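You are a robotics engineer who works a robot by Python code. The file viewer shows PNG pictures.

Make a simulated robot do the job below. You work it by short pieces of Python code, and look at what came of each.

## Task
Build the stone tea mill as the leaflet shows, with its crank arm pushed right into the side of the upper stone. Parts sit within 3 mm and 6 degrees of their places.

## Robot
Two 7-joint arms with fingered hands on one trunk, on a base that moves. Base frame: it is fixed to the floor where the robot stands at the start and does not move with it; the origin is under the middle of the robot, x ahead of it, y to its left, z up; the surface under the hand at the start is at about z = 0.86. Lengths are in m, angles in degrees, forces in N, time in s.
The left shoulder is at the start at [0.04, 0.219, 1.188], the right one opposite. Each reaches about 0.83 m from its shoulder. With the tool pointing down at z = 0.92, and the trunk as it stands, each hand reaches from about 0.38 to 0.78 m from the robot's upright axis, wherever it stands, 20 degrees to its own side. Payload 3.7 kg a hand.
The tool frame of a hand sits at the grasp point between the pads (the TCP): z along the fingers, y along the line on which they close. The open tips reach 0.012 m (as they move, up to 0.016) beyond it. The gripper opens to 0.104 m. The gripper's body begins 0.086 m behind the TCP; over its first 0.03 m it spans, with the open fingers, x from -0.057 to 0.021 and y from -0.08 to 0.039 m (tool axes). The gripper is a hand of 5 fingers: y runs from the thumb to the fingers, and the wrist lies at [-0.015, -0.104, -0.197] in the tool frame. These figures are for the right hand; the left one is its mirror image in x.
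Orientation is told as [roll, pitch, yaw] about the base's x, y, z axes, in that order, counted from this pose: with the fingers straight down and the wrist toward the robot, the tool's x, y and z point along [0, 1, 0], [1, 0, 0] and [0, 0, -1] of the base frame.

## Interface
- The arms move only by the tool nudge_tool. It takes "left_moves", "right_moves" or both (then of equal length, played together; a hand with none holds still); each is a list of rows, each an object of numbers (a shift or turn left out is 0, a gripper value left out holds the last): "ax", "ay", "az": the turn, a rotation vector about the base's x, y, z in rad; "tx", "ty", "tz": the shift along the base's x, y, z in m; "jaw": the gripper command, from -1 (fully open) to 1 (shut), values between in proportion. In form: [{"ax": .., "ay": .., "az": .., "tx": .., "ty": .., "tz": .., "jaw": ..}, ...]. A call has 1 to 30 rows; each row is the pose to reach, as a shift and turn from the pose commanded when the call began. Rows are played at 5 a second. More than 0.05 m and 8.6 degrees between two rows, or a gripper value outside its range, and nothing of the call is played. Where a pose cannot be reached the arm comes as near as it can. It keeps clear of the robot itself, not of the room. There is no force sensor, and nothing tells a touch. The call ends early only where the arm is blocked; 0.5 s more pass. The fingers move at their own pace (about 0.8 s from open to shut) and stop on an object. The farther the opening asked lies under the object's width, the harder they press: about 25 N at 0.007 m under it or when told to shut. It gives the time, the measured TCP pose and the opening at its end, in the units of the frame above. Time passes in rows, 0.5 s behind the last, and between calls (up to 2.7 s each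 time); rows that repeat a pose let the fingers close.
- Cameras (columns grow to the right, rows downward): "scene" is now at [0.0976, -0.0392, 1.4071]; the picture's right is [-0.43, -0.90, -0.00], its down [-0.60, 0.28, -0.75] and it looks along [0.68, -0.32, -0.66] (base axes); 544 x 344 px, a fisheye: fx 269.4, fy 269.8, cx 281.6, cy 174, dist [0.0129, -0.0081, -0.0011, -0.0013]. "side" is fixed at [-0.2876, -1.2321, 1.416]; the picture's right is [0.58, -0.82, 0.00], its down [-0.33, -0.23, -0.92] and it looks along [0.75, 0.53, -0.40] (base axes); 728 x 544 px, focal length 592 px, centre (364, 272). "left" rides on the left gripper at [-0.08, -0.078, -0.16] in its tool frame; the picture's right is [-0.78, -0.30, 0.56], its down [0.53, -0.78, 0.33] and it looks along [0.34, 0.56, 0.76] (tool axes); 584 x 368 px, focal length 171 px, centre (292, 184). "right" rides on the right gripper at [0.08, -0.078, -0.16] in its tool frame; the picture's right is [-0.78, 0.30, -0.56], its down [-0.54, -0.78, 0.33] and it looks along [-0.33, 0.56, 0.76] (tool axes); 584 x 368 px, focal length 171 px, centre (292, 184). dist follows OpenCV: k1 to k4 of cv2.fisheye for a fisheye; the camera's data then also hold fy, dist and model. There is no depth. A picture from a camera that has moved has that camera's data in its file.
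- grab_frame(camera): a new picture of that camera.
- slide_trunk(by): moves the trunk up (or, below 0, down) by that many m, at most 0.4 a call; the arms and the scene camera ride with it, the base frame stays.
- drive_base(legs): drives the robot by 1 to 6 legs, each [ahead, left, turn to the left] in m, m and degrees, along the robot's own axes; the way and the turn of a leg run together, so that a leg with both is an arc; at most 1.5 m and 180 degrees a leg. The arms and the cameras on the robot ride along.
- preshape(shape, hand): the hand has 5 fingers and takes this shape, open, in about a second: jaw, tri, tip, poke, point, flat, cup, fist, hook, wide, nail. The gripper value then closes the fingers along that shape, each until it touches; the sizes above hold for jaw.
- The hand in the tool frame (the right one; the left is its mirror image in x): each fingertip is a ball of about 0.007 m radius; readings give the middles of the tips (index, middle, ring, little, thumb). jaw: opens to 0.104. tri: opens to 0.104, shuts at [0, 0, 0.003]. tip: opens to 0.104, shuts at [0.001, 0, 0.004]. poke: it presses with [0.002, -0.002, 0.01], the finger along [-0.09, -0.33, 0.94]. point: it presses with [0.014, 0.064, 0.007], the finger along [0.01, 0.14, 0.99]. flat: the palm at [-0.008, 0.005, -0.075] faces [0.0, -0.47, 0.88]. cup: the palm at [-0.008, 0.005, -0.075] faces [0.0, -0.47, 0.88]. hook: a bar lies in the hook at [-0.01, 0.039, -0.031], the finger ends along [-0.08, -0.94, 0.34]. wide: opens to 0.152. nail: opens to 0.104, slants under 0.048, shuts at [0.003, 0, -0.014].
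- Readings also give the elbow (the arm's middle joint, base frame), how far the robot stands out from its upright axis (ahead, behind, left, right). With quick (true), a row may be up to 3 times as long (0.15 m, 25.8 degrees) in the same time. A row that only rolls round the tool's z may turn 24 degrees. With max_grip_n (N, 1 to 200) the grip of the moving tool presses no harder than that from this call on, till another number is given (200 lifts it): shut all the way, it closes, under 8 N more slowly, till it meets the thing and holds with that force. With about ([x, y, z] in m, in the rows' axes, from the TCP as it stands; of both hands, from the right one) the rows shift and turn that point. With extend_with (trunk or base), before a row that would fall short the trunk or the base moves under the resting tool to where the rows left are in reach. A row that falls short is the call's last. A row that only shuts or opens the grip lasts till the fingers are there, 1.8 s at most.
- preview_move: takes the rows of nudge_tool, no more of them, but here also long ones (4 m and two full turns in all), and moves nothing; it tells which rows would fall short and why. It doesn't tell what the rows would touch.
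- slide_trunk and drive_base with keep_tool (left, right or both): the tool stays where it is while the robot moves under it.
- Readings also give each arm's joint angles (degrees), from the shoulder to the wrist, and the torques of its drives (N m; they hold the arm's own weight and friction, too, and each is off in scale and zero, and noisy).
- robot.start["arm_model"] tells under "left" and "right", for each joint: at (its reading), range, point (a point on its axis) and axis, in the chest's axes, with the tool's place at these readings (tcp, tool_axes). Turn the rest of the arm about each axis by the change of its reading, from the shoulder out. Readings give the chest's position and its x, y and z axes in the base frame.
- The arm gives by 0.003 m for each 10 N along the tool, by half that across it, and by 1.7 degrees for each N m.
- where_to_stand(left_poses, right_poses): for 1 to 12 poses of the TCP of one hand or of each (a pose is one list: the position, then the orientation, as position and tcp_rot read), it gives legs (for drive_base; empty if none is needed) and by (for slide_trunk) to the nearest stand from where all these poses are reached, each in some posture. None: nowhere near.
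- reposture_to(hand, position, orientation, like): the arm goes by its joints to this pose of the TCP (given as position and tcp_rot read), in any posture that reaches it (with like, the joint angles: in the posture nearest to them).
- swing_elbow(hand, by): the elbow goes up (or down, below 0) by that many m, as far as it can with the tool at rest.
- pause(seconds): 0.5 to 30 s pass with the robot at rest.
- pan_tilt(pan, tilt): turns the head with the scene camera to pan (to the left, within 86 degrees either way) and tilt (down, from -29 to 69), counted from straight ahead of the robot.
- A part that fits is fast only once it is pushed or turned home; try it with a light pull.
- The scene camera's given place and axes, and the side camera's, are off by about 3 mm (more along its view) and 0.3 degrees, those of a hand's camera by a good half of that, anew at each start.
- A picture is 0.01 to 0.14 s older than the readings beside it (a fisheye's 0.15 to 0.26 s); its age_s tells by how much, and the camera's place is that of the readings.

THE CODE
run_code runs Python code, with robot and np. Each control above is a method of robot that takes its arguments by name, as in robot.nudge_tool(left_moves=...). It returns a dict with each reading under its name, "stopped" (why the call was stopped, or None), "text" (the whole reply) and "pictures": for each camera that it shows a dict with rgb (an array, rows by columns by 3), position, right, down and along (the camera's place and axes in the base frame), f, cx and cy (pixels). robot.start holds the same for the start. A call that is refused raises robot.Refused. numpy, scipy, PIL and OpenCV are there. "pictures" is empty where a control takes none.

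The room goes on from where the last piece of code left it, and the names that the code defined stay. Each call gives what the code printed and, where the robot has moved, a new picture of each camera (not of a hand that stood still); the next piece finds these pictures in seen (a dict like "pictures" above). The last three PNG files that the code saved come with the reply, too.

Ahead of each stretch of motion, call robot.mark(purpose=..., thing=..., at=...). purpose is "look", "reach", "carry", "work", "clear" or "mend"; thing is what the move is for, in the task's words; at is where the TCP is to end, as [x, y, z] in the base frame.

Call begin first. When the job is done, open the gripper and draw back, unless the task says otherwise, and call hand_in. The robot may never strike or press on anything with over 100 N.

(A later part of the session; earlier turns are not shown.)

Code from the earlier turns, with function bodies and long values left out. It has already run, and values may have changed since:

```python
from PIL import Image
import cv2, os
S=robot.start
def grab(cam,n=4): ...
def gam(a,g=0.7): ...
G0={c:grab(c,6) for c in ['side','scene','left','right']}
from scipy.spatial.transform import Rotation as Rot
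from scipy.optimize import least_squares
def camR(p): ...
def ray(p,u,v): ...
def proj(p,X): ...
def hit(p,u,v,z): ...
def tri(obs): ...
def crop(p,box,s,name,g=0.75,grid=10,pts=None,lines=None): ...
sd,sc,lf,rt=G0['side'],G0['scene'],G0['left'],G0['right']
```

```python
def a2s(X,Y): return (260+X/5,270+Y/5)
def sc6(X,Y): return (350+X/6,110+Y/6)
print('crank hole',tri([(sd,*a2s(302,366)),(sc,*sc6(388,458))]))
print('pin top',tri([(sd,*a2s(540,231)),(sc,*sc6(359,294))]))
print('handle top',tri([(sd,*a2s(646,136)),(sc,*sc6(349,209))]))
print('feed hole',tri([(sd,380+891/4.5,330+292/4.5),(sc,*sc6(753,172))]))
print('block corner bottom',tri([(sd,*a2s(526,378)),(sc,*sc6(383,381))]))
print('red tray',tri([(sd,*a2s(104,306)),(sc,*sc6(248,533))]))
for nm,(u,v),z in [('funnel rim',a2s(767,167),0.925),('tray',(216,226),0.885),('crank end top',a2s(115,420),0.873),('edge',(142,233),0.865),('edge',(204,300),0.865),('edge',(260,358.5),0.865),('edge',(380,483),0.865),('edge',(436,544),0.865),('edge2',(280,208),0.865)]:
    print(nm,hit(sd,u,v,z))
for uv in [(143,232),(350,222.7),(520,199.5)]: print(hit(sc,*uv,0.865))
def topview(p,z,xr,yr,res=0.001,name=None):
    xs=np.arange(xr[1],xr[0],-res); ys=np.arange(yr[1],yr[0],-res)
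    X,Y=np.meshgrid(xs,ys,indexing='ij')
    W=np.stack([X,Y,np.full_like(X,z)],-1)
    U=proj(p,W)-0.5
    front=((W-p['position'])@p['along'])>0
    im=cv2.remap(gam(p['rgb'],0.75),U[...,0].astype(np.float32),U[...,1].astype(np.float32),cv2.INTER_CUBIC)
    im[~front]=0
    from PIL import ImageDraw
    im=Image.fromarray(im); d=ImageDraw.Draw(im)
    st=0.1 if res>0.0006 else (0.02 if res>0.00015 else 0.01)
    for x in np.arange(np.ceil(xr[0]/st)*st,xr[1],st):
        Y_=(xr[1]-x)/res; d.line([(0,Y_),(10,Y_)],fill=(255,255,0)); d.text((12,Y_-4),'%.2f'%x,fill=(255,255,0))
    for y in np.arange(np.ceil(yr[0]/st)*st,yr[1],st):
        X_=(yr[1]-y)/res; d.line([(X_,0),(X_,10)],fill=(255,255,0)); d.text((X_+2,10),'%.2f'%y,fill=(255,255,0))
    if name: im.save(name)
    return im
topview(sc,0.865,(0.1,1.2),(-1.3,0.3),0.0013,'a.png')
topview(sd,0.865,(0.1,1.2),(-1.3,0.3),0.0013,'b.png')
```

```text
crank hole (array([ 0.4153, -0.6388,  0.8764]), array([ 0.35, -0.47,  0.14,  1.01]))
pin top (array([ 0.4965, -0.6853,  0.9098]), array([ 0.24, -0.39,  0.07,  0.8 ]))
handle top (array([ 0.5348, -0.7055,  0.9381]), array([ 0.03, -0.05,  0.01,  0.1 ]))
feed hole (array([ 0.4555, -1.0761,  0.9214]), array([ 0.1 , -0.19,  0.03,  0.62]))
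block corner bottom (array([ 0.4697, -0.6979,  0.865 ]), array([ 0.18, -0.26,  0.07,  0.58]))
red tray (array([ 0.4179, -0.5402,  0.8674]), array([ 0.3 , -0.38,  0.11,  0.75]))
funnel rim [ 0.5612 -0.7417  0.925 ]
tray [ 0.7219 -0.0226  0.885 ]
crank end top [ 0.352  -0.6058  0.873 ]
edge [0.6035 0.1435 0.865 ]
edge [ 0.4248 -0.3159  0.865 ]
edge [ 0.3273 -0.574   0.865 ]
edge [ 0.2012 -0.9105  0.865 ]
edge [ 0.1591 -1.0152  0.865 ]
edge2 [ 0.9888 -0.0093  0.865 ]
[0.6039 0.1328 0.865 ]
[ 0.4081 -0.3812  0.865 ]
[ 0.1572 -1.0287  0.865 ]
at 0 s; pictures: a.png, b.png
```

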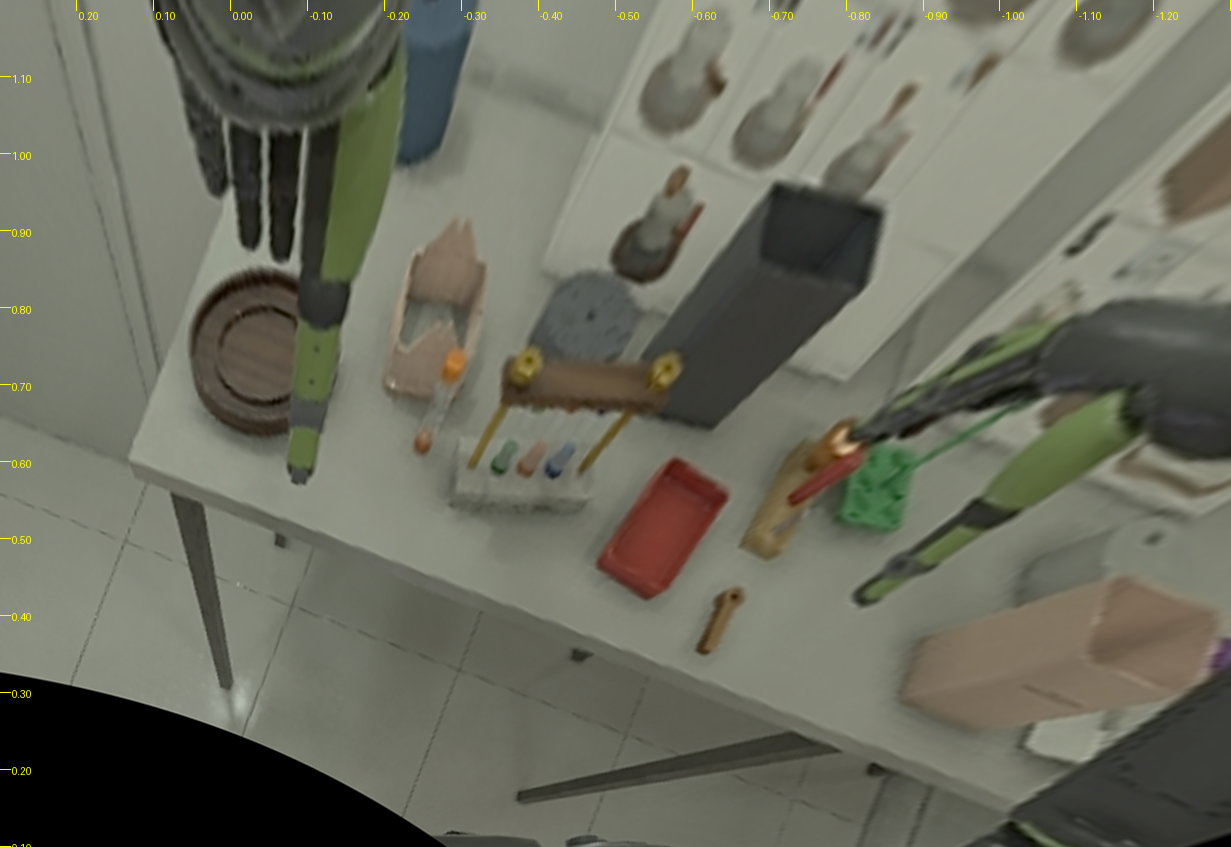

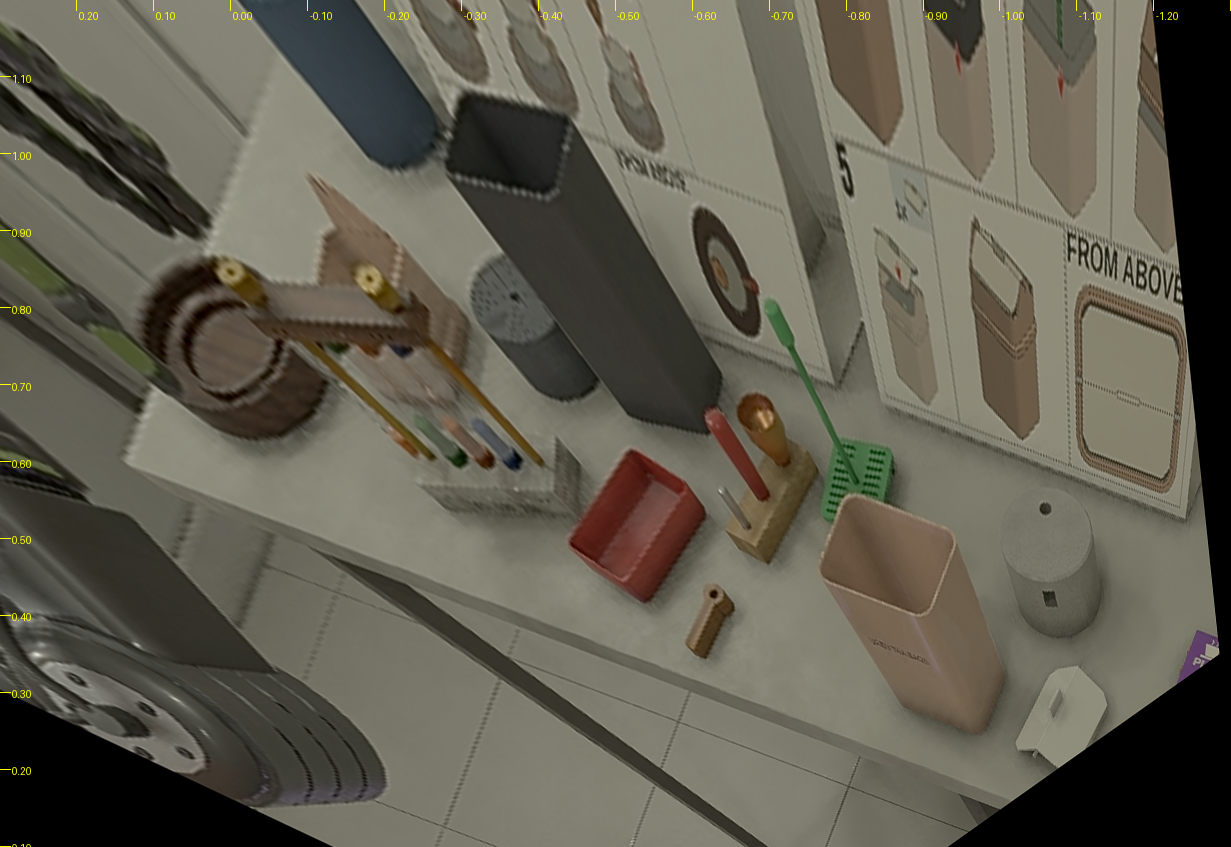

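```python
from scipy import ndimage as ndi
def circ(c,r,n=90,a0=0,a1=360):
    t=np.radians(np.linspace(a0,a1,n)); return np.stack([c[0]+r*np.cos(t),c[1]+r*np.sin(t),np.full(n,c[2])],-1)
def fitcirc_pts(obs,x0,free=(0,1,2,3)):
    # obs: list of (p, [(u,v)...]); x=(cx,cy,z,r); residual: pixel distance to projected circle
    x0=np.array(x0,float); free=list(free)
    def res(q):
        x=x0.copy(); x[free]=q; out=[]
        for p,U in obs:
            C=proj(p,circ(x[:3],x[3],361)); 
            for u in U:
                i=np.argmin(((C[:-1]-u)**2).sum(1)); t=C[i+1]-C[i]; t/=np.linalg.norm(t)
                out.append((u[0]-C[i,0])*t[1]-(u[1]-C[i,1])*t[0])
        return np.array(out)
    r=least_squares(res,x0[free],diff_step=None,x_scale=0.001); x=x0.copy(); x[free]=r.x
    return x,np.std(r.fun)
def cp(box0,s,L): return [(box0[0]+X/s,box0[1]+Y/s) for X,Y in L]
up_top=cp((380,330),4.5,[(678,320),(700,272),(760,242),(850,240),(950,268),(1020,315),(1052,378),(1020,435),(930,459),(820,440),(720,385)])
up_bot=cp((380,330),4.5,[(660,468),(700,535),(780,585),(890,606),(970,590),(1020,550)])
print('upper top',fitcirc_pts([(sd,up_top)],[0.43,-1.07,0.9214,0.05],(0,1,3)))
print('upper bot',fitcirc_pts([(sd,up_bot)],[0.43,-1.07,0.865,0.05],(0,1,3)))
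lo_l=cp((270,30),5.5,[(650,195),(680,140),(740,90),(830,63),(885,80),(895,115),(860,170),(790,220),(700,240),(660,228)])
lo_r=cp((80,0),4.5,[(835,470),(870,437),(920,455),(960,500),(965,540),(930,567),(870,545),(840,510)])
lo_s=cp((170,170),5,[(726,402),(770,370),(840,359),(760,433),(840,445)])
print('lower top',fitcirc_pts([(lf,lo_l),(rt,lo_r),(sd,lo_s)],[0.736,-0.431,0.905,0.05]))
tr_l=cp((270,30),5.5,[(82,680),(105,605),(170,540),(245,520),(305,545),(328,600),(305,680),(240,748),(170,770),(110,750)])
tr_s=cp((130,200),7,[(435,148),(540,110),(660,99),(780,106),(420,238),(560,263),(700,255)])
tr_c=cp((140,90),6,[(138,580),(170,500),(250,445),(340,422),(180,655),(290,678),(400,650)])
print('tray rim',fitcirc_pts([(lf,tr_l),(sd,tr_s),(sc,tr_c)],[0.725,-0.03,0.885,0.09]))
ri_l=cp((270,30),5.5,[(128,665),(160,605),(235,574),(275,590),(285,630),(255,695),(180,736),(140,715)])
ri_s=cp((130,200),7,[(468,210),(520,170),(650,148),(740,160),(560,242),(700,235)])
print('tray ring',fitcirc_pts([(lf,ri_l),(sd,ri_s)],[0.725,-0.03,0.88,0.05]))
for nm,(X,Y) in dict(tl=(775,451),tr=(823,460),br=(817,506),bl=(770,489)).items():
    d=ray(sd,380+X/4.5,330+Y/4.5); o=sd['position']; c=np.array([0.427,-1.067]); R=0.05
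    A=d[:2]@d[:2]; B=2*d[:2]@(o[:2]-c); C=(o[:2]-c)@(o[:2]-c)-R*R; t=(-B-np.sqrt(B*B-4*A*C))/(2*A); print(nm,o+t*d)
for nm,(X,Y),z in [('bin',(888,278),1.0),('bin',(1030,241),1.0),('bin',(1198,298),1.0),('bin',(1065,343),1.0),('binb',(890,572),.865),('binb',(1055,654),.865),('binb',(1190,598),.865)]:
    print(nm,hit(sd,170+X/5,170+Y/5,z))
```

```text
upper top (array([ 0.4246, -1.0769,  0.9214,  0.0545]), np.float64(0.30045217735207347))
upper bot (array([ 0.4269, -1.0762,  0.865 ,  0.0547]), np.float64(0.33266930152984237))
lower top (array([ 0.7374, -0.4309,  0.9031,  0.0539]), np.float64(0.4224745817075087))
tray rim (array([ 0.7162, -0.0418,  0.8924,  0.0927]), np.float64(0.4434480167642282))
tray ring (array([ 0.7125, -0.0415,  0.8849,  0.0586]), np.float64(0.6498067149838841))
tl [ 0.377  -1.068   0.9067]
tr [ 0.3791 -1.0814  0.9083]
br [ 0.3793 -1.0818  0.8915]
bl [ 0.377  -1.0683  0.8928]
bin [ 0.6676 -0.5116  1.    ]
bin [ 0.7436 -0.5331  1.    ]
bin [ 0.7223 -0.6328  1.    ]
bin [ 0.6452 -0.6172  1.    ]
binb [ 0.6615 -0.5153  0.865 ]
binb [ 0.6362 -0.6203  0.865 ]
binb [ 0.7154 -0.6378  0.865 ]
at 0 s; pictures: none, as the robot has not moved
```

```python
AM=S['arm_model']
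R0=np.array([[0,1,0],[1,0,0],[0,0,-1.]]).T
def rpy2R(r): return Rot.from_euler('xyz',r,degrees=True).as_matrix()@R0
def R2rpy(R): return Rot.from_matrix(R@R0.T).as_euler('xyz',degrees=True)
def fk(hand,q):
    m=AM[hand]; R=np.eye(3); t=np.zeros(3); pts=[]
    for i in range(7):
        p=np.array(m['point'][i]); a=np.array(m['axis'][i]); a=a/np.linalg.norm(a)
        pts.append(R@p+t)
        Ri=Rot.from_rotvec(a*np.radians(q[i]-m['at'][i])).as_matrix()
        t=R@(p-Ri@p)+t; R=R@Ri
    return R@np.array(m['tcp'])+t, R@np.array(m['tool_axes']).T, np.array(pts)
def ik(hand,pos,R,q0,ez=None):
    m=AM[hand]; lo,hi=np.array(m['range']).T
    def res(q):
        p,Rr,pts=fk(hand,q)
        out=[(p-pos)*1000,np.degrees(Rot.from_matrix(Rr@R.T).as_rotvec())*3,(q-q0)*0.002]
        if ez is not None: out.append([(pts[3][2]-ez)*30])
        return np.concatenate(out)
    r=least_squares(res,np.clip(q0,lo+3.1,hi-3.1),bounds=(lo+3,hi-3)); p,Rr,pts=fk(hand,r.x)
    return r.x,np.linalg.norm(p-pos),pts[3]
def ikb(hand,stand,pos,rpy,q0,ez=None,cz=1.188):
    Rb=Rot.from_euler('z',stand[2],degrees=True).as_matrix(); o=np.array([stand[0],stand[1],cz])
    q,e,el=ik(hand,Rb.T@(np.array(pos)-o),Rb.T@rpy2R(rpy),np.array(q0,float),None if ez is None else ez-cz)
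    return q.round(0),round(e,4),(Rb@el+o).round(3)
TO=np.array([0.60,0.135]); EA=np.array([0.934,-0.356]); EB=np.array([0.356,0.934])
def ab(a,b): return TO+a*EA+b*EB
print('leaflet bl',tri([(sc,140+862/6,90+272/6),(lf,270+592/5.5,30+190/5.5),(rt,80+892/4.5,428/4.5)]))
print('leaflet tl',tri([(sd,360+252/6,125+76/6),(sc,260+160/8,40+114/8),(rt,270+558/7,10+90/7)]))
print('leaflet br',tri([(sd,360+640/6,125+1115/6),(sc,260+1030/8,40+738/8)]))
print('leaflet tr',tri([(sd,360+1030/6,125+290/6),(sc,260+1008/8,40+143/8),(rt,270+1072/7,10+870/7)]))
print('base front',tri([(lf,412,268),(rt,88,229)]), hit(lf,412,268,0.25),hit(sd,112,530,0.25),hit(sd,112,530,0.1))
crop(sd,(0,0,300,340),3.5,'a.png',g=0.6)
crop(sc,(0,0,544,344),2.2,'b.png',g=0.6)
qR=S['right_joint angles']; qL=S['left_joint angles']
qLm=[-17.3,71,-58.3,116,-81,97,-10]
print(fk('left',qLm)[0],R2rpy(fk('left',qLm)[1]))
for a,b in [(-0.36,-0.40),(-0.33,-0.25)]:
    st=[*ab(a,b),-21]; print('stand',np.round(st,3))
    for nm,pos,yaw in [('lower',(0.737,-0.431,0.885),-42),('tray',(0.715,-0.042,0.90),-21)]:
        print(' L',nm,ikb('left',st,pos,[0,0,yaw],qLm,1.15))
    for nm,pos,yaw in [('lower',(0.737,-0.431,0.885),-21),('tray',(0.715,-0.042,0.95),15),('pin',(0.4965,-0.685,0.90),-45),('funnel',(0.573,-0.73,0.92),-50),('crank',(0.40,-0.63,0.872),66),('crank in',(0.67,-0.135,0.95),-21)]:
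        print(' R',nm,ikb('right',st,pos,[0,0,yaw],qR,1.15))
```

```text
leaflet bl (array([ 0.8455, -0.3954,  0.867 ]), array([-0.98,  0.46,  0.45, -1.1 , -0.68,  0.28]))
leaflet tl (array([ 0.9806, -0.4489,  1.1295]), array([ 0.01,  0.36,  0.01,  0.37,  0.42, -0.36]))
leaflet br (array([ 0.6951, -0.7885,  0.8678]), array([ 0.18, -0.36,  0.04,  0.8 ]))
leaflet tr (array([ 0.8358, -0.8395,  1.127 ]), array([ 0.  , -0.14, -0.36,  0.34,  0.19,  0.23]))
base front (array([ 0.2582, -0.0967,  0.2368]), array([-0.68, -2.16, -0.69,  1.61])) [ 0.2493 -0.0944  0.25  ] [ 0.2332 -0.1022  0.25  ] [0.3002 0.0432 0.1   ]
[-0.1152  0.2718 -0.3724] [ 66.2414 -25.8876 144.5575]
stand [  0.121  -0.11  -21.   ]
 L lower (array([ 78., -20., -82.,   8.,  70., -43.,  10.]), np.float64(0.0048), array([ 0.458, -0.138,  1.132]))
 L tray (array([  78.,   60.,  -91.,  105., -130.,   57., -122.]), np.float64(0.0), array([0.493, 0.267, 1.15 ]))
 R lower (array([-63., 144.,  39.,  98.,  45., -20.,  99.]), np.float64(0.1479), array([ 0.243, -0.578,  1.296]))
 R tray (array([-63., 144.,  58., 120.,  35., -17.,  95.]), np.float64(0.2801), array([ 0.244, -0.574,  1.301]))
 R pin (array([ 75.,  64., -86.,  92.,  50., -60.,  64.]), np.float64(0.0), array([ 0.124, -0.639,  1.149]))
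 R funnel (array([ 79.,  49., -85.,  65.,  55., -60.,  55.]), np.float64(0.0), array([ 0.206, -0.615,  1.149]))
 R crank (array([ 73.,  67., -89.,  73., 127., -72., -92.]), np.float64(0.0), array([ 0.104, -0.641,  1.149]))
 R crank in (array([-63., 144.,  57., 120.,  47., -30., 110.]), np.float64(0.2002), array([ 0.244, -0.574,  1.301]))
stand [  0.203   0.019 -21.   ]
 L lower (array([ 76., -20., -90.,  30.,  52., -39.,  44.]), np.float64(0.0404), array([ 0.536, -0.008,  1.116]))
 L tray (array([  82.,   40.,  -98.,  112., -138.,   72.,  -98.]), np.float64(0.0), array([0.622, 0.298, 1.15 ]))
 R lower (array([ 82.,  35., -97.,  68.,  62., -48.,  46.]), np.float64(0.0), array([ 0.351, -0.449,  1.15 ]))
 R tray (array([-63., 144.,  54., 119.,  44., -20.,  84.]), np.float64(0.1515), array([ 0.326, -0.445,  1.3  ]))
 R pin (array([ 64.,  74., -74.,  77.,  64., -48.,  36.]), np.float64(0.0), array([ 0.145, -0.512,  1.149]))
 R funnel (array([ 77.,  56., -81.,  48.,  70., -50.,  27.]), np.float64(0.0), array([ 0.251, -0.499,  1.149]))
 R crank (array([  75.,   65.,  -94.,   40.,  134.,  -90., -118.]), np.float64(0.0), array([ 0.195, -0.51 ,  1.149]))
 R crank in (array([-63., 144.,  53., 121.,  51., -40., 104.]), np.float64(0.087), array([ 0.326, -0.445,  1.3  ]))
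at 0 s; pictures: a.png, b.png
```

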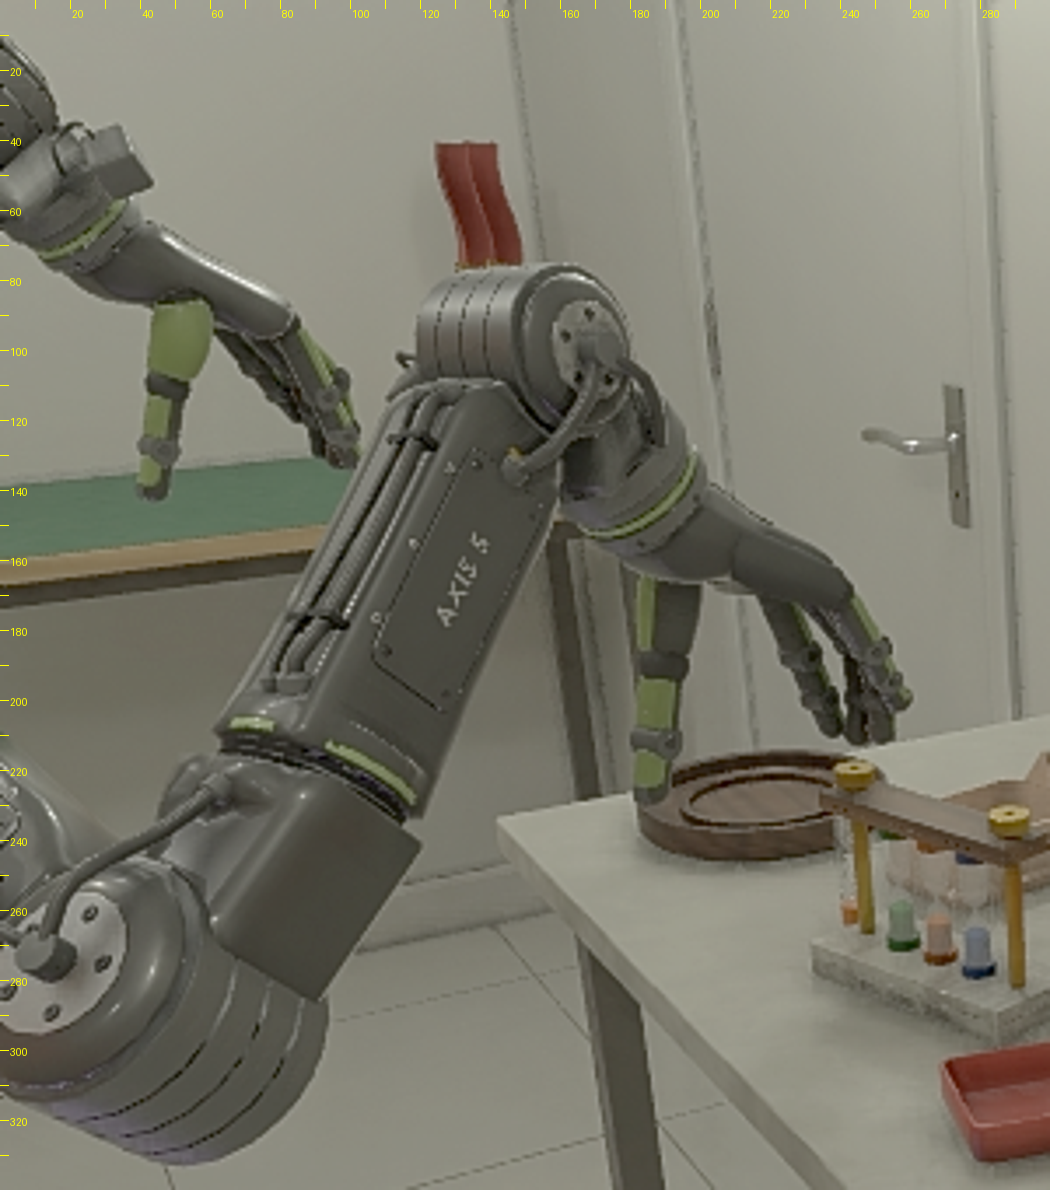

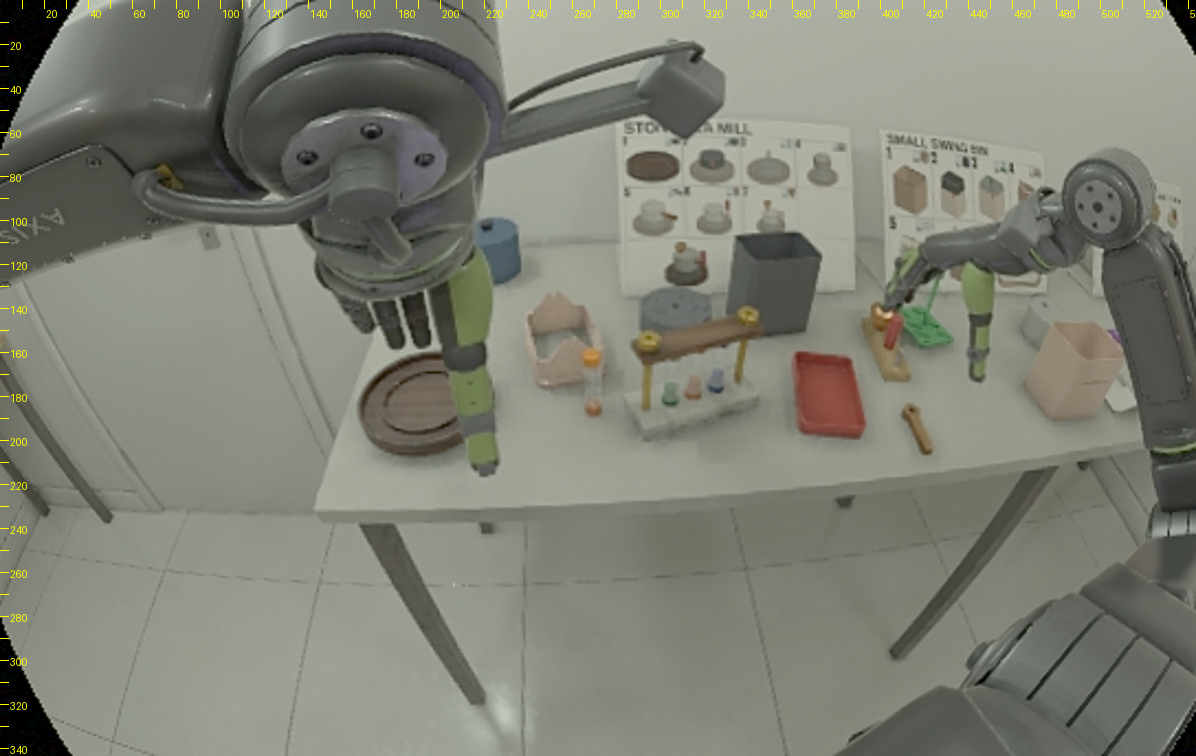

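```python
qn=np.array([78,45,-88,85,60,-55,50.])
qLn=np.array([90,30,-88,90,-70,60,-60.])
for a,b in [(-0.32,-0.62),(-0.32,-0.66)]:
    st=[*ab(a,b),-21]; print('stand',np.round(st,3))
    for nm,pos,yaw in [('lower',(0.737,-0.431,0.888),-33),('tray',(0.715,-0.042,0.90),5),('tray',(0.715,-0.042,0.90),-21),('pin',(0.4965,-0.685,0.90),-55),('pin',(0.4965,-0.685,0.90),-30)]:
        print(' L',nm,yaw,ikb('left',st,pos,[0,0,yaw],qLn,1.18))
    for nm,pos,yaw in [('upper',(0.4255,-1.0765,0.90),-21),('upper',(0.4255,-1.0765,0.90),-40)]:
        print(' R',nm,yaw,ikb('right',st,pos,[0,0,yaw],qn,1.15))
for a,b in [(-0.32,-0.25)]:
    st=[*ab(a,b),-21]; print('stand',np.round(st,3))
    for nm,pos,yaw in [('tray',(0.715,-0.042,0.95),45),('handle',(0.535,-0.7055,0.92),-50),('funnel',(0.573,-0.73,0.92),-50),('crank',(0.40,-0.63,0.872),66),('crank in',(0.67,-0.135,0.95),-21),('crank in',(0.69,-0.145,0.95),0)]:
        print(' R',nm,yaw,ikb('right',st,pos,[0,0,yaw],qn,1.15))
print('pink bin top',[hit(sd,380+X/4.5,330+Y/4.5,0.99).round(3) for X,Y in [(52,145),(270,55),(533,225),(312,330)]])
print('pink bin bottom',[hit(sd,380+X/4.5,330+Y/4.5,0.865).round(3) for X,Y in [(44,480),(285,688),(495,575)]])
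import inspect
for f in [robot.drive_base,robot.nudge_tool,robot.preview_move,robot.reposture_to,robot.mark]:
    try: print(inspect.signature(f),f.__doc__)
    except Exception as e: print(e)
```

```text
stand [  0.08  -0.33 -21.  ]
 L lower -33 (array([  90.,   27., -111.,   70., -110.,   41., -134.]), np.float64(0.0), array([ 0.514, -0.124,  1.18 ]))
 L tray 5 (array([  88.,   80., -105.,   97., -125.,   50., -120.]), np.float64(0.0), array([0.378, 0.124, 1.18 ]))
 L tray -21 (array([  88.,   82., -104.,   90.,  -99.,   37., -167.]), np.float64(0.0), array([0.368, 0.13 , 1.18 ]))
 L pin -55 (array([  90.,   -9., -108.,   68., -116.,   49., -122.]), np.float64(0.0), array([ 0.463, -0.31 ,  1.18 ]))
 L pin -30 (array([  90.,  -15., -109.,   65., -121.,   64.,  -96.]), np.float64(0.0), array([ 0.441, -0.34 ,  1.18 ]))
 R upper -21 (array([ 77.,  58., -88.,  39., 109., -45., -27.]), np.float64(0.0), array([ 0.115, -0.852,  1.15 ]))
 R upper -40 (array([ 76.,  61., -86.,  51.,  82., -43.,  13.]), np.float64(0.0), array([ 0.099, -0.856,  1.15 ]))
stand [  0.066  -0.368 -21.   ]
 L lower -33 (array([  90.,   32., -111.,   70., -108.,   39., -139.]), np.float64(0.0), array([ 0.497, -0.135,  1.18 ]))
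 L tray 5 (array([  88.,   81., -105.,   90., -120.,   46., -129.]), np.float64(0.0), array([0.358, 0.09 , 1.18 ]))
 L tray -21 (array([ 120.,   79., -144.,   86.,  -91.,   29., -169.]), np.float64(0.0032), array([0.36 , 0.088, 1.211]))
 L pin -55 (array([  90.,   -1., -107.,   77., -119.,   49., -120.]), np.float64(0.0), array([ 0.469, -0.31 ,  1.18 ]))
 L pin -30 (array([  90.,   -7., -107.,   74., -124.,   66.,  -94.]), np.float64(0.0), array([ 0.452, -0.341,  1.18 ]))
 R upper -21 (array([ 76.,  61., -85.,  53.,  97., -43., -12.]), np.float64(0.0), array([ 0.082, -0.894,  1.15 ]))
 R upper -40 (array([ 75.,  62., -85.,  62.,  73., -45.,  25.]), np.float64(0.0), array([ 0.076, -0.895,  1.15 ]))
stand [  0.212   0.015 -21.   ]
 R tray 45 (array([ 83.,   9., -88.,  82.,  78., -53.,   8.]), np.float64(0.0), array([ 0.453, -0.342,  1.15 ]))
 R handle -50 (array([ 71.,  68., -76.,  69.,  63., -53.,  38.]), np.float64(0.0), array([ 0.19 , -0.515,  1.15 ]))
 R funnel -50 (array([ 76.,  58., -81.,  52.,  69., -50.,  29.]), np.float64(0.0), array([ 0.246, -0.507,  1.15 ]))
 R crank 66 (array([  73.,   68.,  -92.,   44.,  132.,  -89., -117.]), np.float64(0.0), array([ 0.19 , -0.515,  1.15 ]))
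 R crank in -21 (array([ 83.,  16., -90., 104.,  46., -89.,  88.]), np.float64(0.0), array([ 0.435, -0.373,  1.15 ]))
 R crank in 0 (array([ 82.,  22., -89., 101.,  50., -72.,  64.]), np.float64(0.0), array([ 0.416, -0.399,  1.15 ]))
pink bin top [array([ 0.282, -0.873,  0.99 ]), array([ 0.366, -0.9  ,  0.99 ]), array([ 0.326, -1.006,  0.99 ]), array([ 0.246, -0.978,  0.99 ])]
pink bin bottom [array([ 0.284, -0.871,  0.865]), array([ 0.248, -0.976,  0.865]), array([ 0.326, -1.006,  0.865])]
(**given) None
(**given) None
(**given) None
(**given) None
(**given) None
at 0 s; pictures: none, as the robot has not moved
```

```python
ST={'r':S}
def show(r,hands=('left','right')):
    print('t',r['time'],'stopped',r['stopped'],'base',r.get('robot x, y, heading'),'chest',r.get('chest position'))
    for h in hands:
        print(h,r[h+'_position'],r[h+'_tcp_rot'],'gap',r[h+'_finger_gap'],'q',r[h+'_joint angles'],'el',r[h+'_elbow'],'tq',r[h+'_joint torques'])
def arc(dx,dy,th):
    t=np.radians(th)
    if abs(t)<1e-6: return [dx,dy,0]
    V=np.array([[np.sin(t)/t,-(1-np.cos(t))/t],[(1-np.cos(t))/t,np.sin(t)/t]])
    v=np.linalg.solve(V,[dx,dy]); return [float(v[0]),float(v[1]),float(th)]
robot.mark(purpose='reach',thing='lower stone',at=[0.737,-0.431,0.888])
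leg=arc(0.066,-0.368,-21); print(leg)
r=robot.drive_base(legs=[leg]); print(r['text'])
r=robot.pan_tilt(pan=8,tilt=42); show(r); ST['r']=r
```

```text
[0.13269901319812136, -0.3517759690653497, -21.0]
time: 3.0
left_position: [0.3763, -0.5501, 1.1887]
left_tcp_rot: [0.3, 0.0, -21.5]
left_finger_gap: 0.1035
left_shape: jaw
left_fingertips: [[-0.0055, 0.0571, 0.0037], [0.0115, 0.0589, 0.0037], [0.0278, 0.0596, 0.0002], [0.0429, 0.0569, -0.0194], [0.0, -0.0596, 0.0018]]
left_joint angles: [126.6, 8.9, -83.6, 108.3, -88.3, 96.1, -80.5]
left_joint torques: [7.39, 4.87, 3.49, -3.38, -1.06, 0.12, -0.03]
left_elbow: [0.4283, -0.2395, 1.3807]
right_position: [0.2078, -0.9376, 1.1031]
right_tcp_rot: [0.2, 0.1, -21.5]
right_finger_gap: 0.1037
right_shape: jaw
right_fingertips: [[0.0067, 0.0587, 0.0033], [-0.0108, 0.0584, 0.0041], [-0.0275, 0.0589, -0.0005], [-0.0426, 0.057, -0.0188], [-0.0001, -0.0587, 0.0019]]
right_joint angles: [-17.3, 71.0, 58.3, 116.2, 81.3, -97.0, 9.8]
right_joint torques: [4.34, 15.29, 5.15, 1.06, -0.08, 0.83, 0.16]
right_elbow: [-0.1045, -0.8591, 1.1016]
trunk travel left (down, up): [-0.425, 0.046]
robot x, y, heading: [0.0652, -0.3598, -21.4]
stands out: [0.433, 0.326, 0.303, 0.589]
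chest position: [0.0671, -0.3668, 1.1867]
chest axes: [[0.9301, -0.3674, -0.0012], [0.3674, 0.9301, 0.003], [0.0, -0.0033, 1.0]]
head pan, tilt: [-25.3, 41.1]
t 4.4 stopped None base [0.0652, -0.3598, -21.3] chest [0.0672, -0.3665, 1.1887]
left [0.3768, -0.5492, 1.1882] [0.2, 0.0, -21.5] gap 0.1035 q [126.6, 8.9, -83.6, 108.3, -88.4, 96.1, -80.4] el [0.4308, -0.2407, 1.3816] tq [7.4, 4.05, 3.05, -3.74, -1.18, 0.19, -0.12]
right [0.2083, -0.9363, 1.1038] [0.1, 0.1, -21.5] gap 0.1037 q [-17.3, 71.0, 58.3, 116.2, 81.3, -97.1, 9.8] el [-0.1045, -0.8591, 1.1016] tq [4.31, 14.94, 5.12, 0.78, -0.13, 0.89, 0.14]
at 4 s; pictures: scene, right, left, side
```

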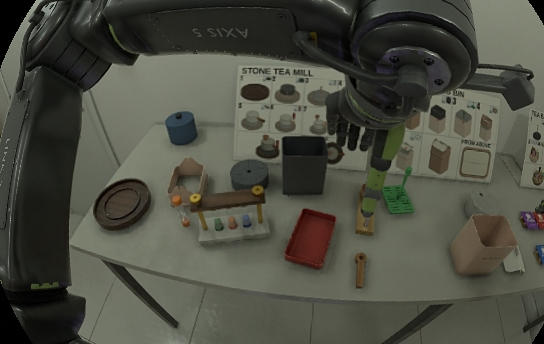

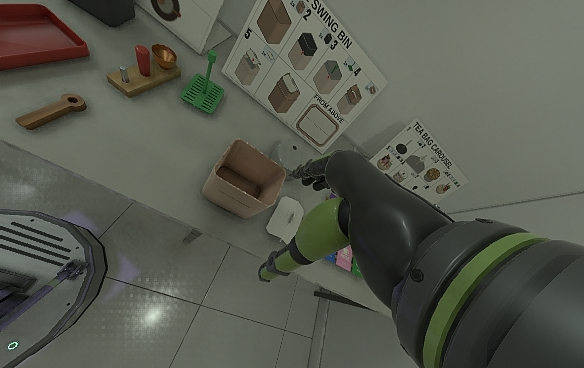

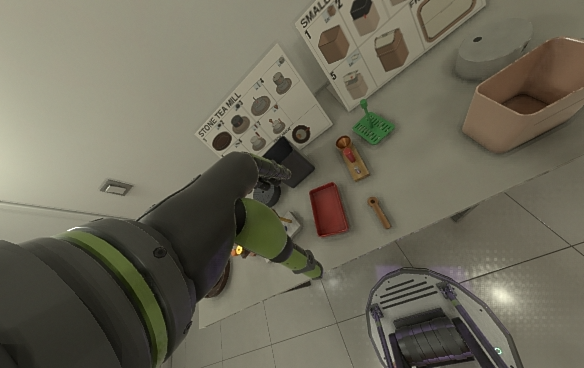

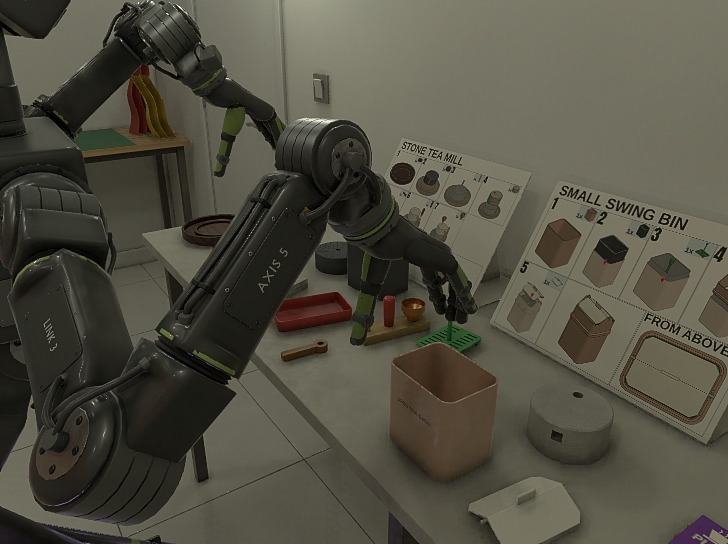

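```python
G1={c:grab(c,6) for c in ['side','scene','left','right']}
for c in G1: print(c,G1[c]['position'],G1[c]['along'])
crop(G1['right'],(5,30,200,140),6.5,'a.png')
crop(G1['left'],(300,110,420,245),8,'b.png')
crop(G1['scene'],(80,140,290,255),6,'c.png',pts=[(0.7361,-0.4313,0.9053),(0.5731,-0.2985,0.9989),(0.5681,-0.433,0.9975)],lines=[circ((0.7162,-0.0418,0.8924),0.0927)])
```

```text
side [-0.2876 -1.2321  1.416 ] [ 0.747   0.5299 -0.4014]
scene [ 0.1669 -0.3935  1.406 ] [ 0.7229 -0.1715 -0.6693]
left [ 0.2744 -0.5969  1.3486] [ 0.6386  0.1092 -0.7618]
right [ 0.1653 -0.8345  1.2639] [ 0.3926 -0.5132 -0.7632]
at 4 s; pictures: a.png, b.png, c.png
```

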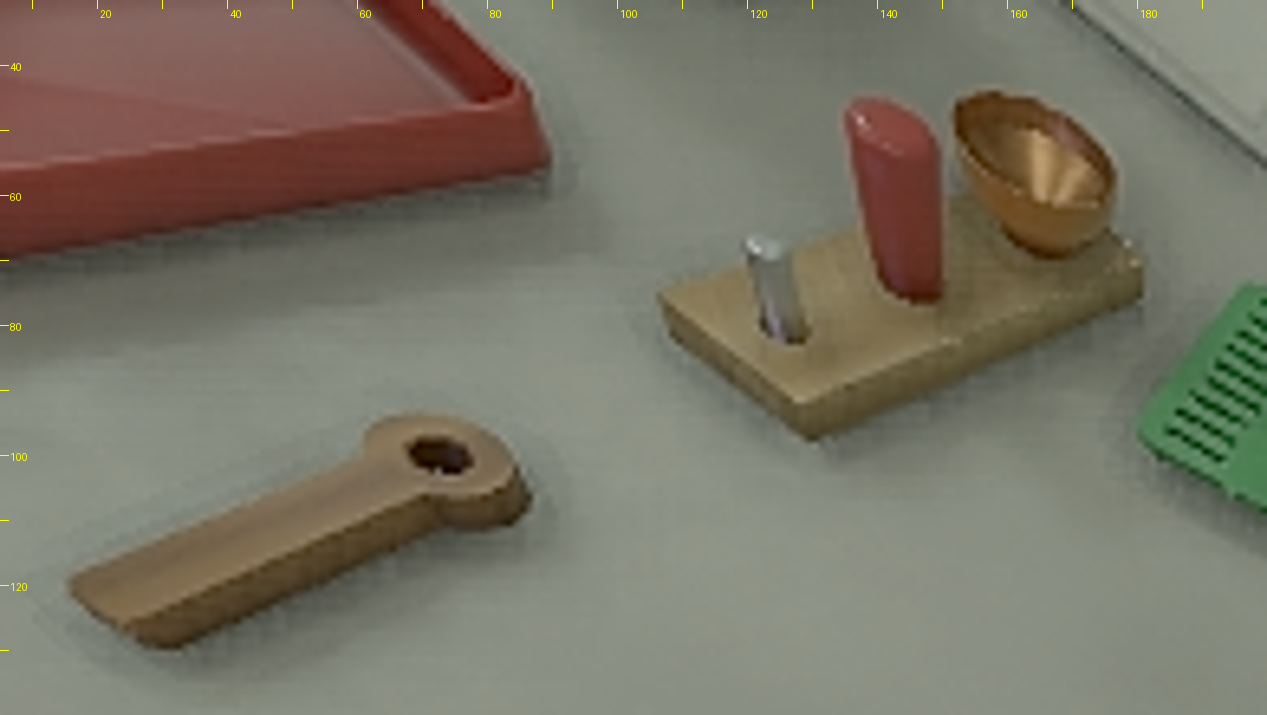

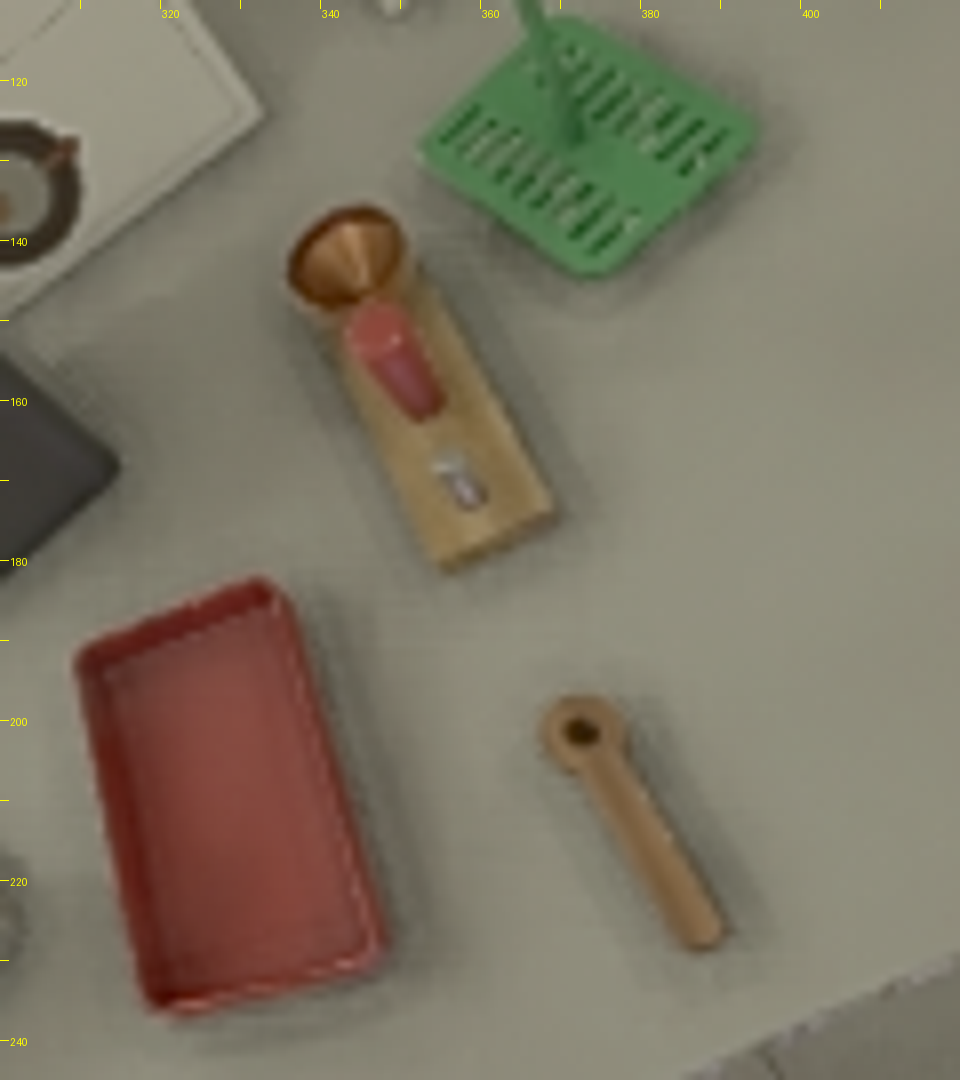

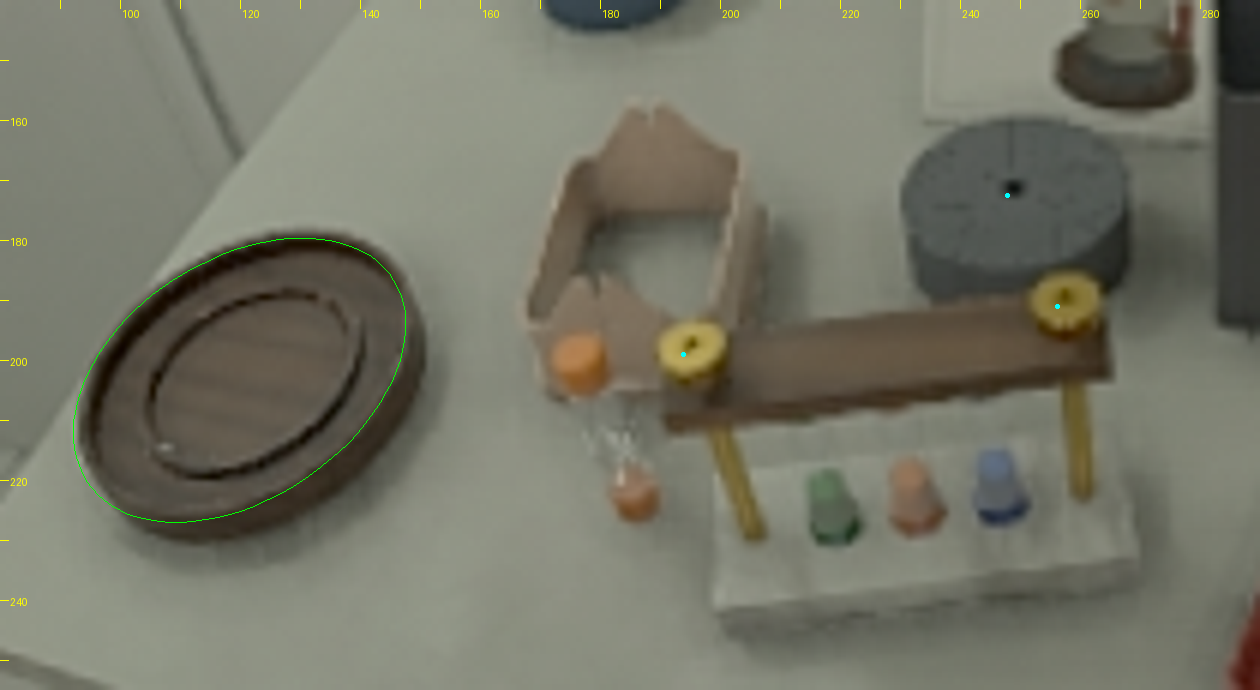

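```python
r1=G1['right']; l1=G1['left']
def R_(X,Y): return (5+X/6.5,30+Y/6.5)
def L_(X,Y): return (300+X/8,110+Y/8)
print('crank hole',tri([(sd,*a2s(302,366)),(r1,*R_(441,455)),(l1,*L_(582,731))]))
print('pin top',tri([(sd,*a2s(540,231)),(r1,*R_(764,246)),(l1,*L_(449,465))]))
print('pin base',tri([(sd,*a2s(539,305)),(r1,*R_(784,331)),(l1,*L_(469,495))]))
print('handle top',tri([(sd,*a2s(646,136)),(r1,*R_(890,124)),(l1,*L_(376,328))]))
print('block corner top',tri([(sd,*a2s(526,340)),(r1,*R_(803,403)),(l1,*L_(555,508))]))
print('block corner bot',tri([(sd,*a2s(526,379)),(r1,*R_(812,441))]))
fr=[(955,110),(990,92),(1060,112),(1110,165),(1110,200),(1060,208),(985,170)]
fl=[(289,272),(310,232),(360,206),(402,230),(390,275),(335,308),(298,297)]
fs=[(707,167),(730,147),(770,141),(810,150),(826,168),(800,192),(765,197),(725,188)]
print('funnel rim',fitcirc_pts([(r1,[R_(*u) for u in fr]),(l1,[L_(*u) for u in fl]),(sd,[a2s(*u) for u in fs])],[0.573,-0.73,0.92,0.02]))
for u in [(68,588),(128,622),(365,450),(425,494)]: print('crank',hit(r1,*R_(*u),0.877))

CMD={}
def sync(r,hands=('left','right')):
    for h in hands: CMD[h]=(np.array(r[h+'_position'],float),rpy2R(r[h+'_tcp_rot']))
sync(ST['r'])
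from scipy.interpolate import PchipInterpolator
def plan(hand,wps,v=0.035,w=6.5,jaw=None,ease=True,n=None):
    """wps: list of (pos, rpy or R or None). Smooth path from the commanded pose; returns rows and end pose"""
    p0,Rc=CMD[hand]; P=[p0]; W=[np.zeros(3)]
    for pos,o in wps:
        P.append(np.array(pos,float))
        if o is None: W.append(W[-1])
        else:
            Rt=np.array(o) if np.shape(o)==(3,3) else rpy2R(o)
            W.append(Rot.from_matrix(Rt@Rc.T).as_rotvec())
    P=np.array(P); W=np.array(W)
    seg=np.maximum(np.maximum(np.linalg.norm(np.diff(P,axis=0),axis=1)/v,np.degrees(np.linalg.norm(np.diff(W,axis=0),axis=1))/w),1e-3)
    s=np.r_[0,np.cumsum(seg)]
    f=PchipInterpolator(s,np.c_[P-p0,W])
    N=n or max(1,int(np.ceil(s[-1]-1e-6))+(2 if ease and s[-1]>2 else 0))
    while True:
        sp=np.ones(N)
        if ease and N>=5: sp[0]=0.45; sp[1]=0.85; sp[-1]=0.35; sp[-2]=0.7
        X=f(np.cumsum(sp)/sp.sum()*s[-1]); D=np.diff(np.r_[np.zeros((1,6)),X],axis=0)
        if np.linalg.norm(D[:,:3],axis=1).max()<0.049 and np.degrees(np.linalg.norm(D[:,3:],axis=1).max())<8.4: break
        N+=1
    rows=[dict(tx=float(x[0]),ty=float(x[1]),tz=float(x[2]),ax=float(x[3]),ay=float(x[4]),az=float(x[5])) for x in X]
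    if jaw is not None:
        for r_ in rows: r_['jaw']=float(jaw)
    return rows,(P[-1],Rot.from_rotvec(W[-1]).as_matrix()@Rc)
def pose(r,h): return np.array(r[h+'_position'],float),rpy2R(r[h+'_tcp_rot'])
def err(r,h):
    p,Rm=pose(r,h); return ((p-CMD[h][0])*1000).round(1),np.degrees(Rot.from_matrix(Rm@CMD[h][1].T).as_rotvec()).round(2)
def go(hand,wps,v=0.035,w=6.5,jaw=None,ease=True,hold=0,n=None,**kw):
    rows,end=plan(hand,wps,v,w,jaw,ease,n); rows+= [dict(rows[-1]) for i in range(hold)]
    r=robot.nudge_tool(**{hand+'_moves':rows},**kw); ST['r']=r
    CMD[hand]=end
    print('rows',len(rows),'err mm/deg',*err(r,hand)); show(r,(hand,))
    if r['stopped']: print('STOPPED',r['text'][:600])
    return r
def pv(hand,wps,**kw):
    rows,end=plan(hand,wps,**kw); r=robot.preview_move(**{hand+'_moves':rows}); print(len(rows),r['text'][:900]); return r
x=pv('left',[((0.60,-0.43,1.10),(0,0,-30)),((0.725,-0.425,1.0),(0,0,-33)),((0.737,-0.431,0.888),(0,0,-33))])
print(x.keys())
```

```text
crank hole (array([ 0.4166, -0.6405,  0.8758]), array([ 1.55, -0.21, -0.75,  0.48,  0.16,  0.56]))
pin top (array([ 0.4968, -0.6867,  0.9099]), array([ 0.92, -0.27, -0.72,  0.41,  0.16,  0.09]))
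pin base (array([ 0.4972, -0.6866,  0.8788]), array([ 1.15, -0.23, -0.67,  0.12,  0.48,  0.64]))
handle top (array([ 0.5338, -0.7082,  0.9391]), array([ 0.99,  0.03, -0.72, -0.15,  0.61,  0.24]))
block corner top (array([ 0.4712, -0.6984,  0.8802]), array([ 0.86, -0.23, -0.74,  0.46,  0.09,  0.  ]))
block corner bot (array([ 0.4703, -0.6988,  0.8646]), array([ 0.77, -0.28, -0.67,  0.55]))
funnel rim (array([ 0.5807, -0.7324,  0.9139,  0.0224]), np.float64(0.5510738945534356))
crank [ 0.3533 -0.606   0.877 ]
crank [ 0.3485 -0.6161  0.877 ]
crank [ 0.4118 -0.6301  0.877 ]
crank [ 0.4042 -0.643   0.877 ]
18 every row is in reach
left fingertips at the last pose, as now bent (base frame): [[0.781, -0.466, 0.886], [0.792, -0.453, 0.885], [0.802, -0.439, 0.889], [0.807, -0.425, 0.908], [0.687, -0.397, 0.887]]
dict_keys(['stopped', 'text', 'every row is in reach', 'left fingertips at the last pose, as now bent (base frame)', 'pictures'])
at 4 s; pictures: scene, side
```

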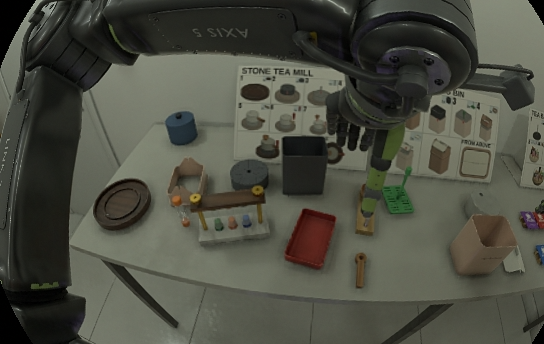

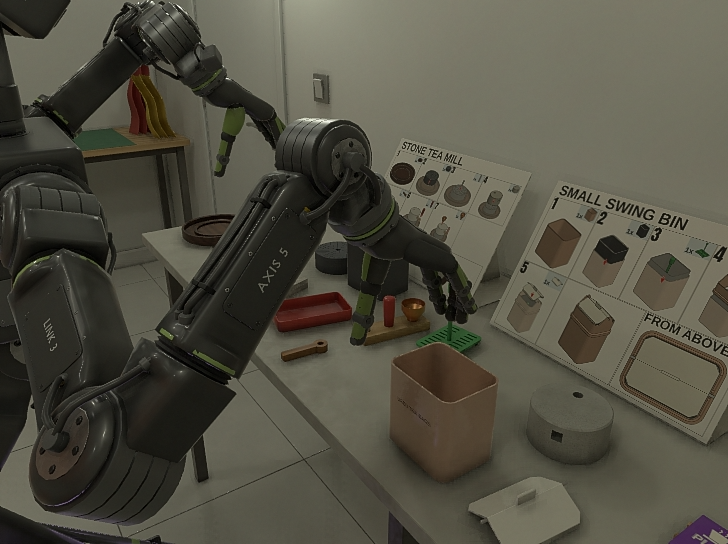

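```python
robot.mark(purpose='reach',thing='lower stone',at=[0.734,-0.436,0.888])
r=robot.preshape(shape='wide',hand='left'); print(r['left_fingertips'],r['left_finger_gap'])
r=go('left',[((0.62,-0.455,1.11),(0,0,-30)),((0.718,-0.436,1.035),(0,0,-33)),((0.7337,-0.436,0.955),(0,0,-33))],jaw=-0.75)
print(r['left_fingertips'])
G2={c:grab(c,5) for c in ['scene','left']}
crop(G2['left'],(200,110,420,310),5.5,'a.png',lines=[circ((0.7374,-0.4309,0.904),0.054)])
```

```text
[[-0.0056, 0.0823, -0.0135], [0.0105, 0.0827, -0.0132], [0.0276, 0.0789, -0.013], [0.0453, 0.0747, -0.0339], [0.0017, -0.0822, -0.0141]] 0.1509
rows 16 err mm/deg [-0.8  3.5  1.9] [ 0.22  0.34 -0.1 ]
t 9.6 stopped None base [0.0652, -0.3598, -21.3] chest [0.0682, -0.3654, 1.1861]
left [0.7329, -0.4325, 0.9569] [0.0, 0.4, -33.1] gap 0.1333 q [90.7, 35.7, -97.0, 76.0, -109.0, 52.5, -143.1] el [0.499, -0.1148, 1.1897] tq [11.87, 0.96, 4.6, -0.87, -0.54, -0.42, -0.12]
[[-0.0057, 0.0736, -0.0065], [0.0106, 0.073, -0.005], [0.0278, 0.0739, -0.0088], [0.044, 0.0699, -0.0305], [0.0, -0.0743, -0.0072]]
at 10 s; pictures: scene, left, side, a.png
```

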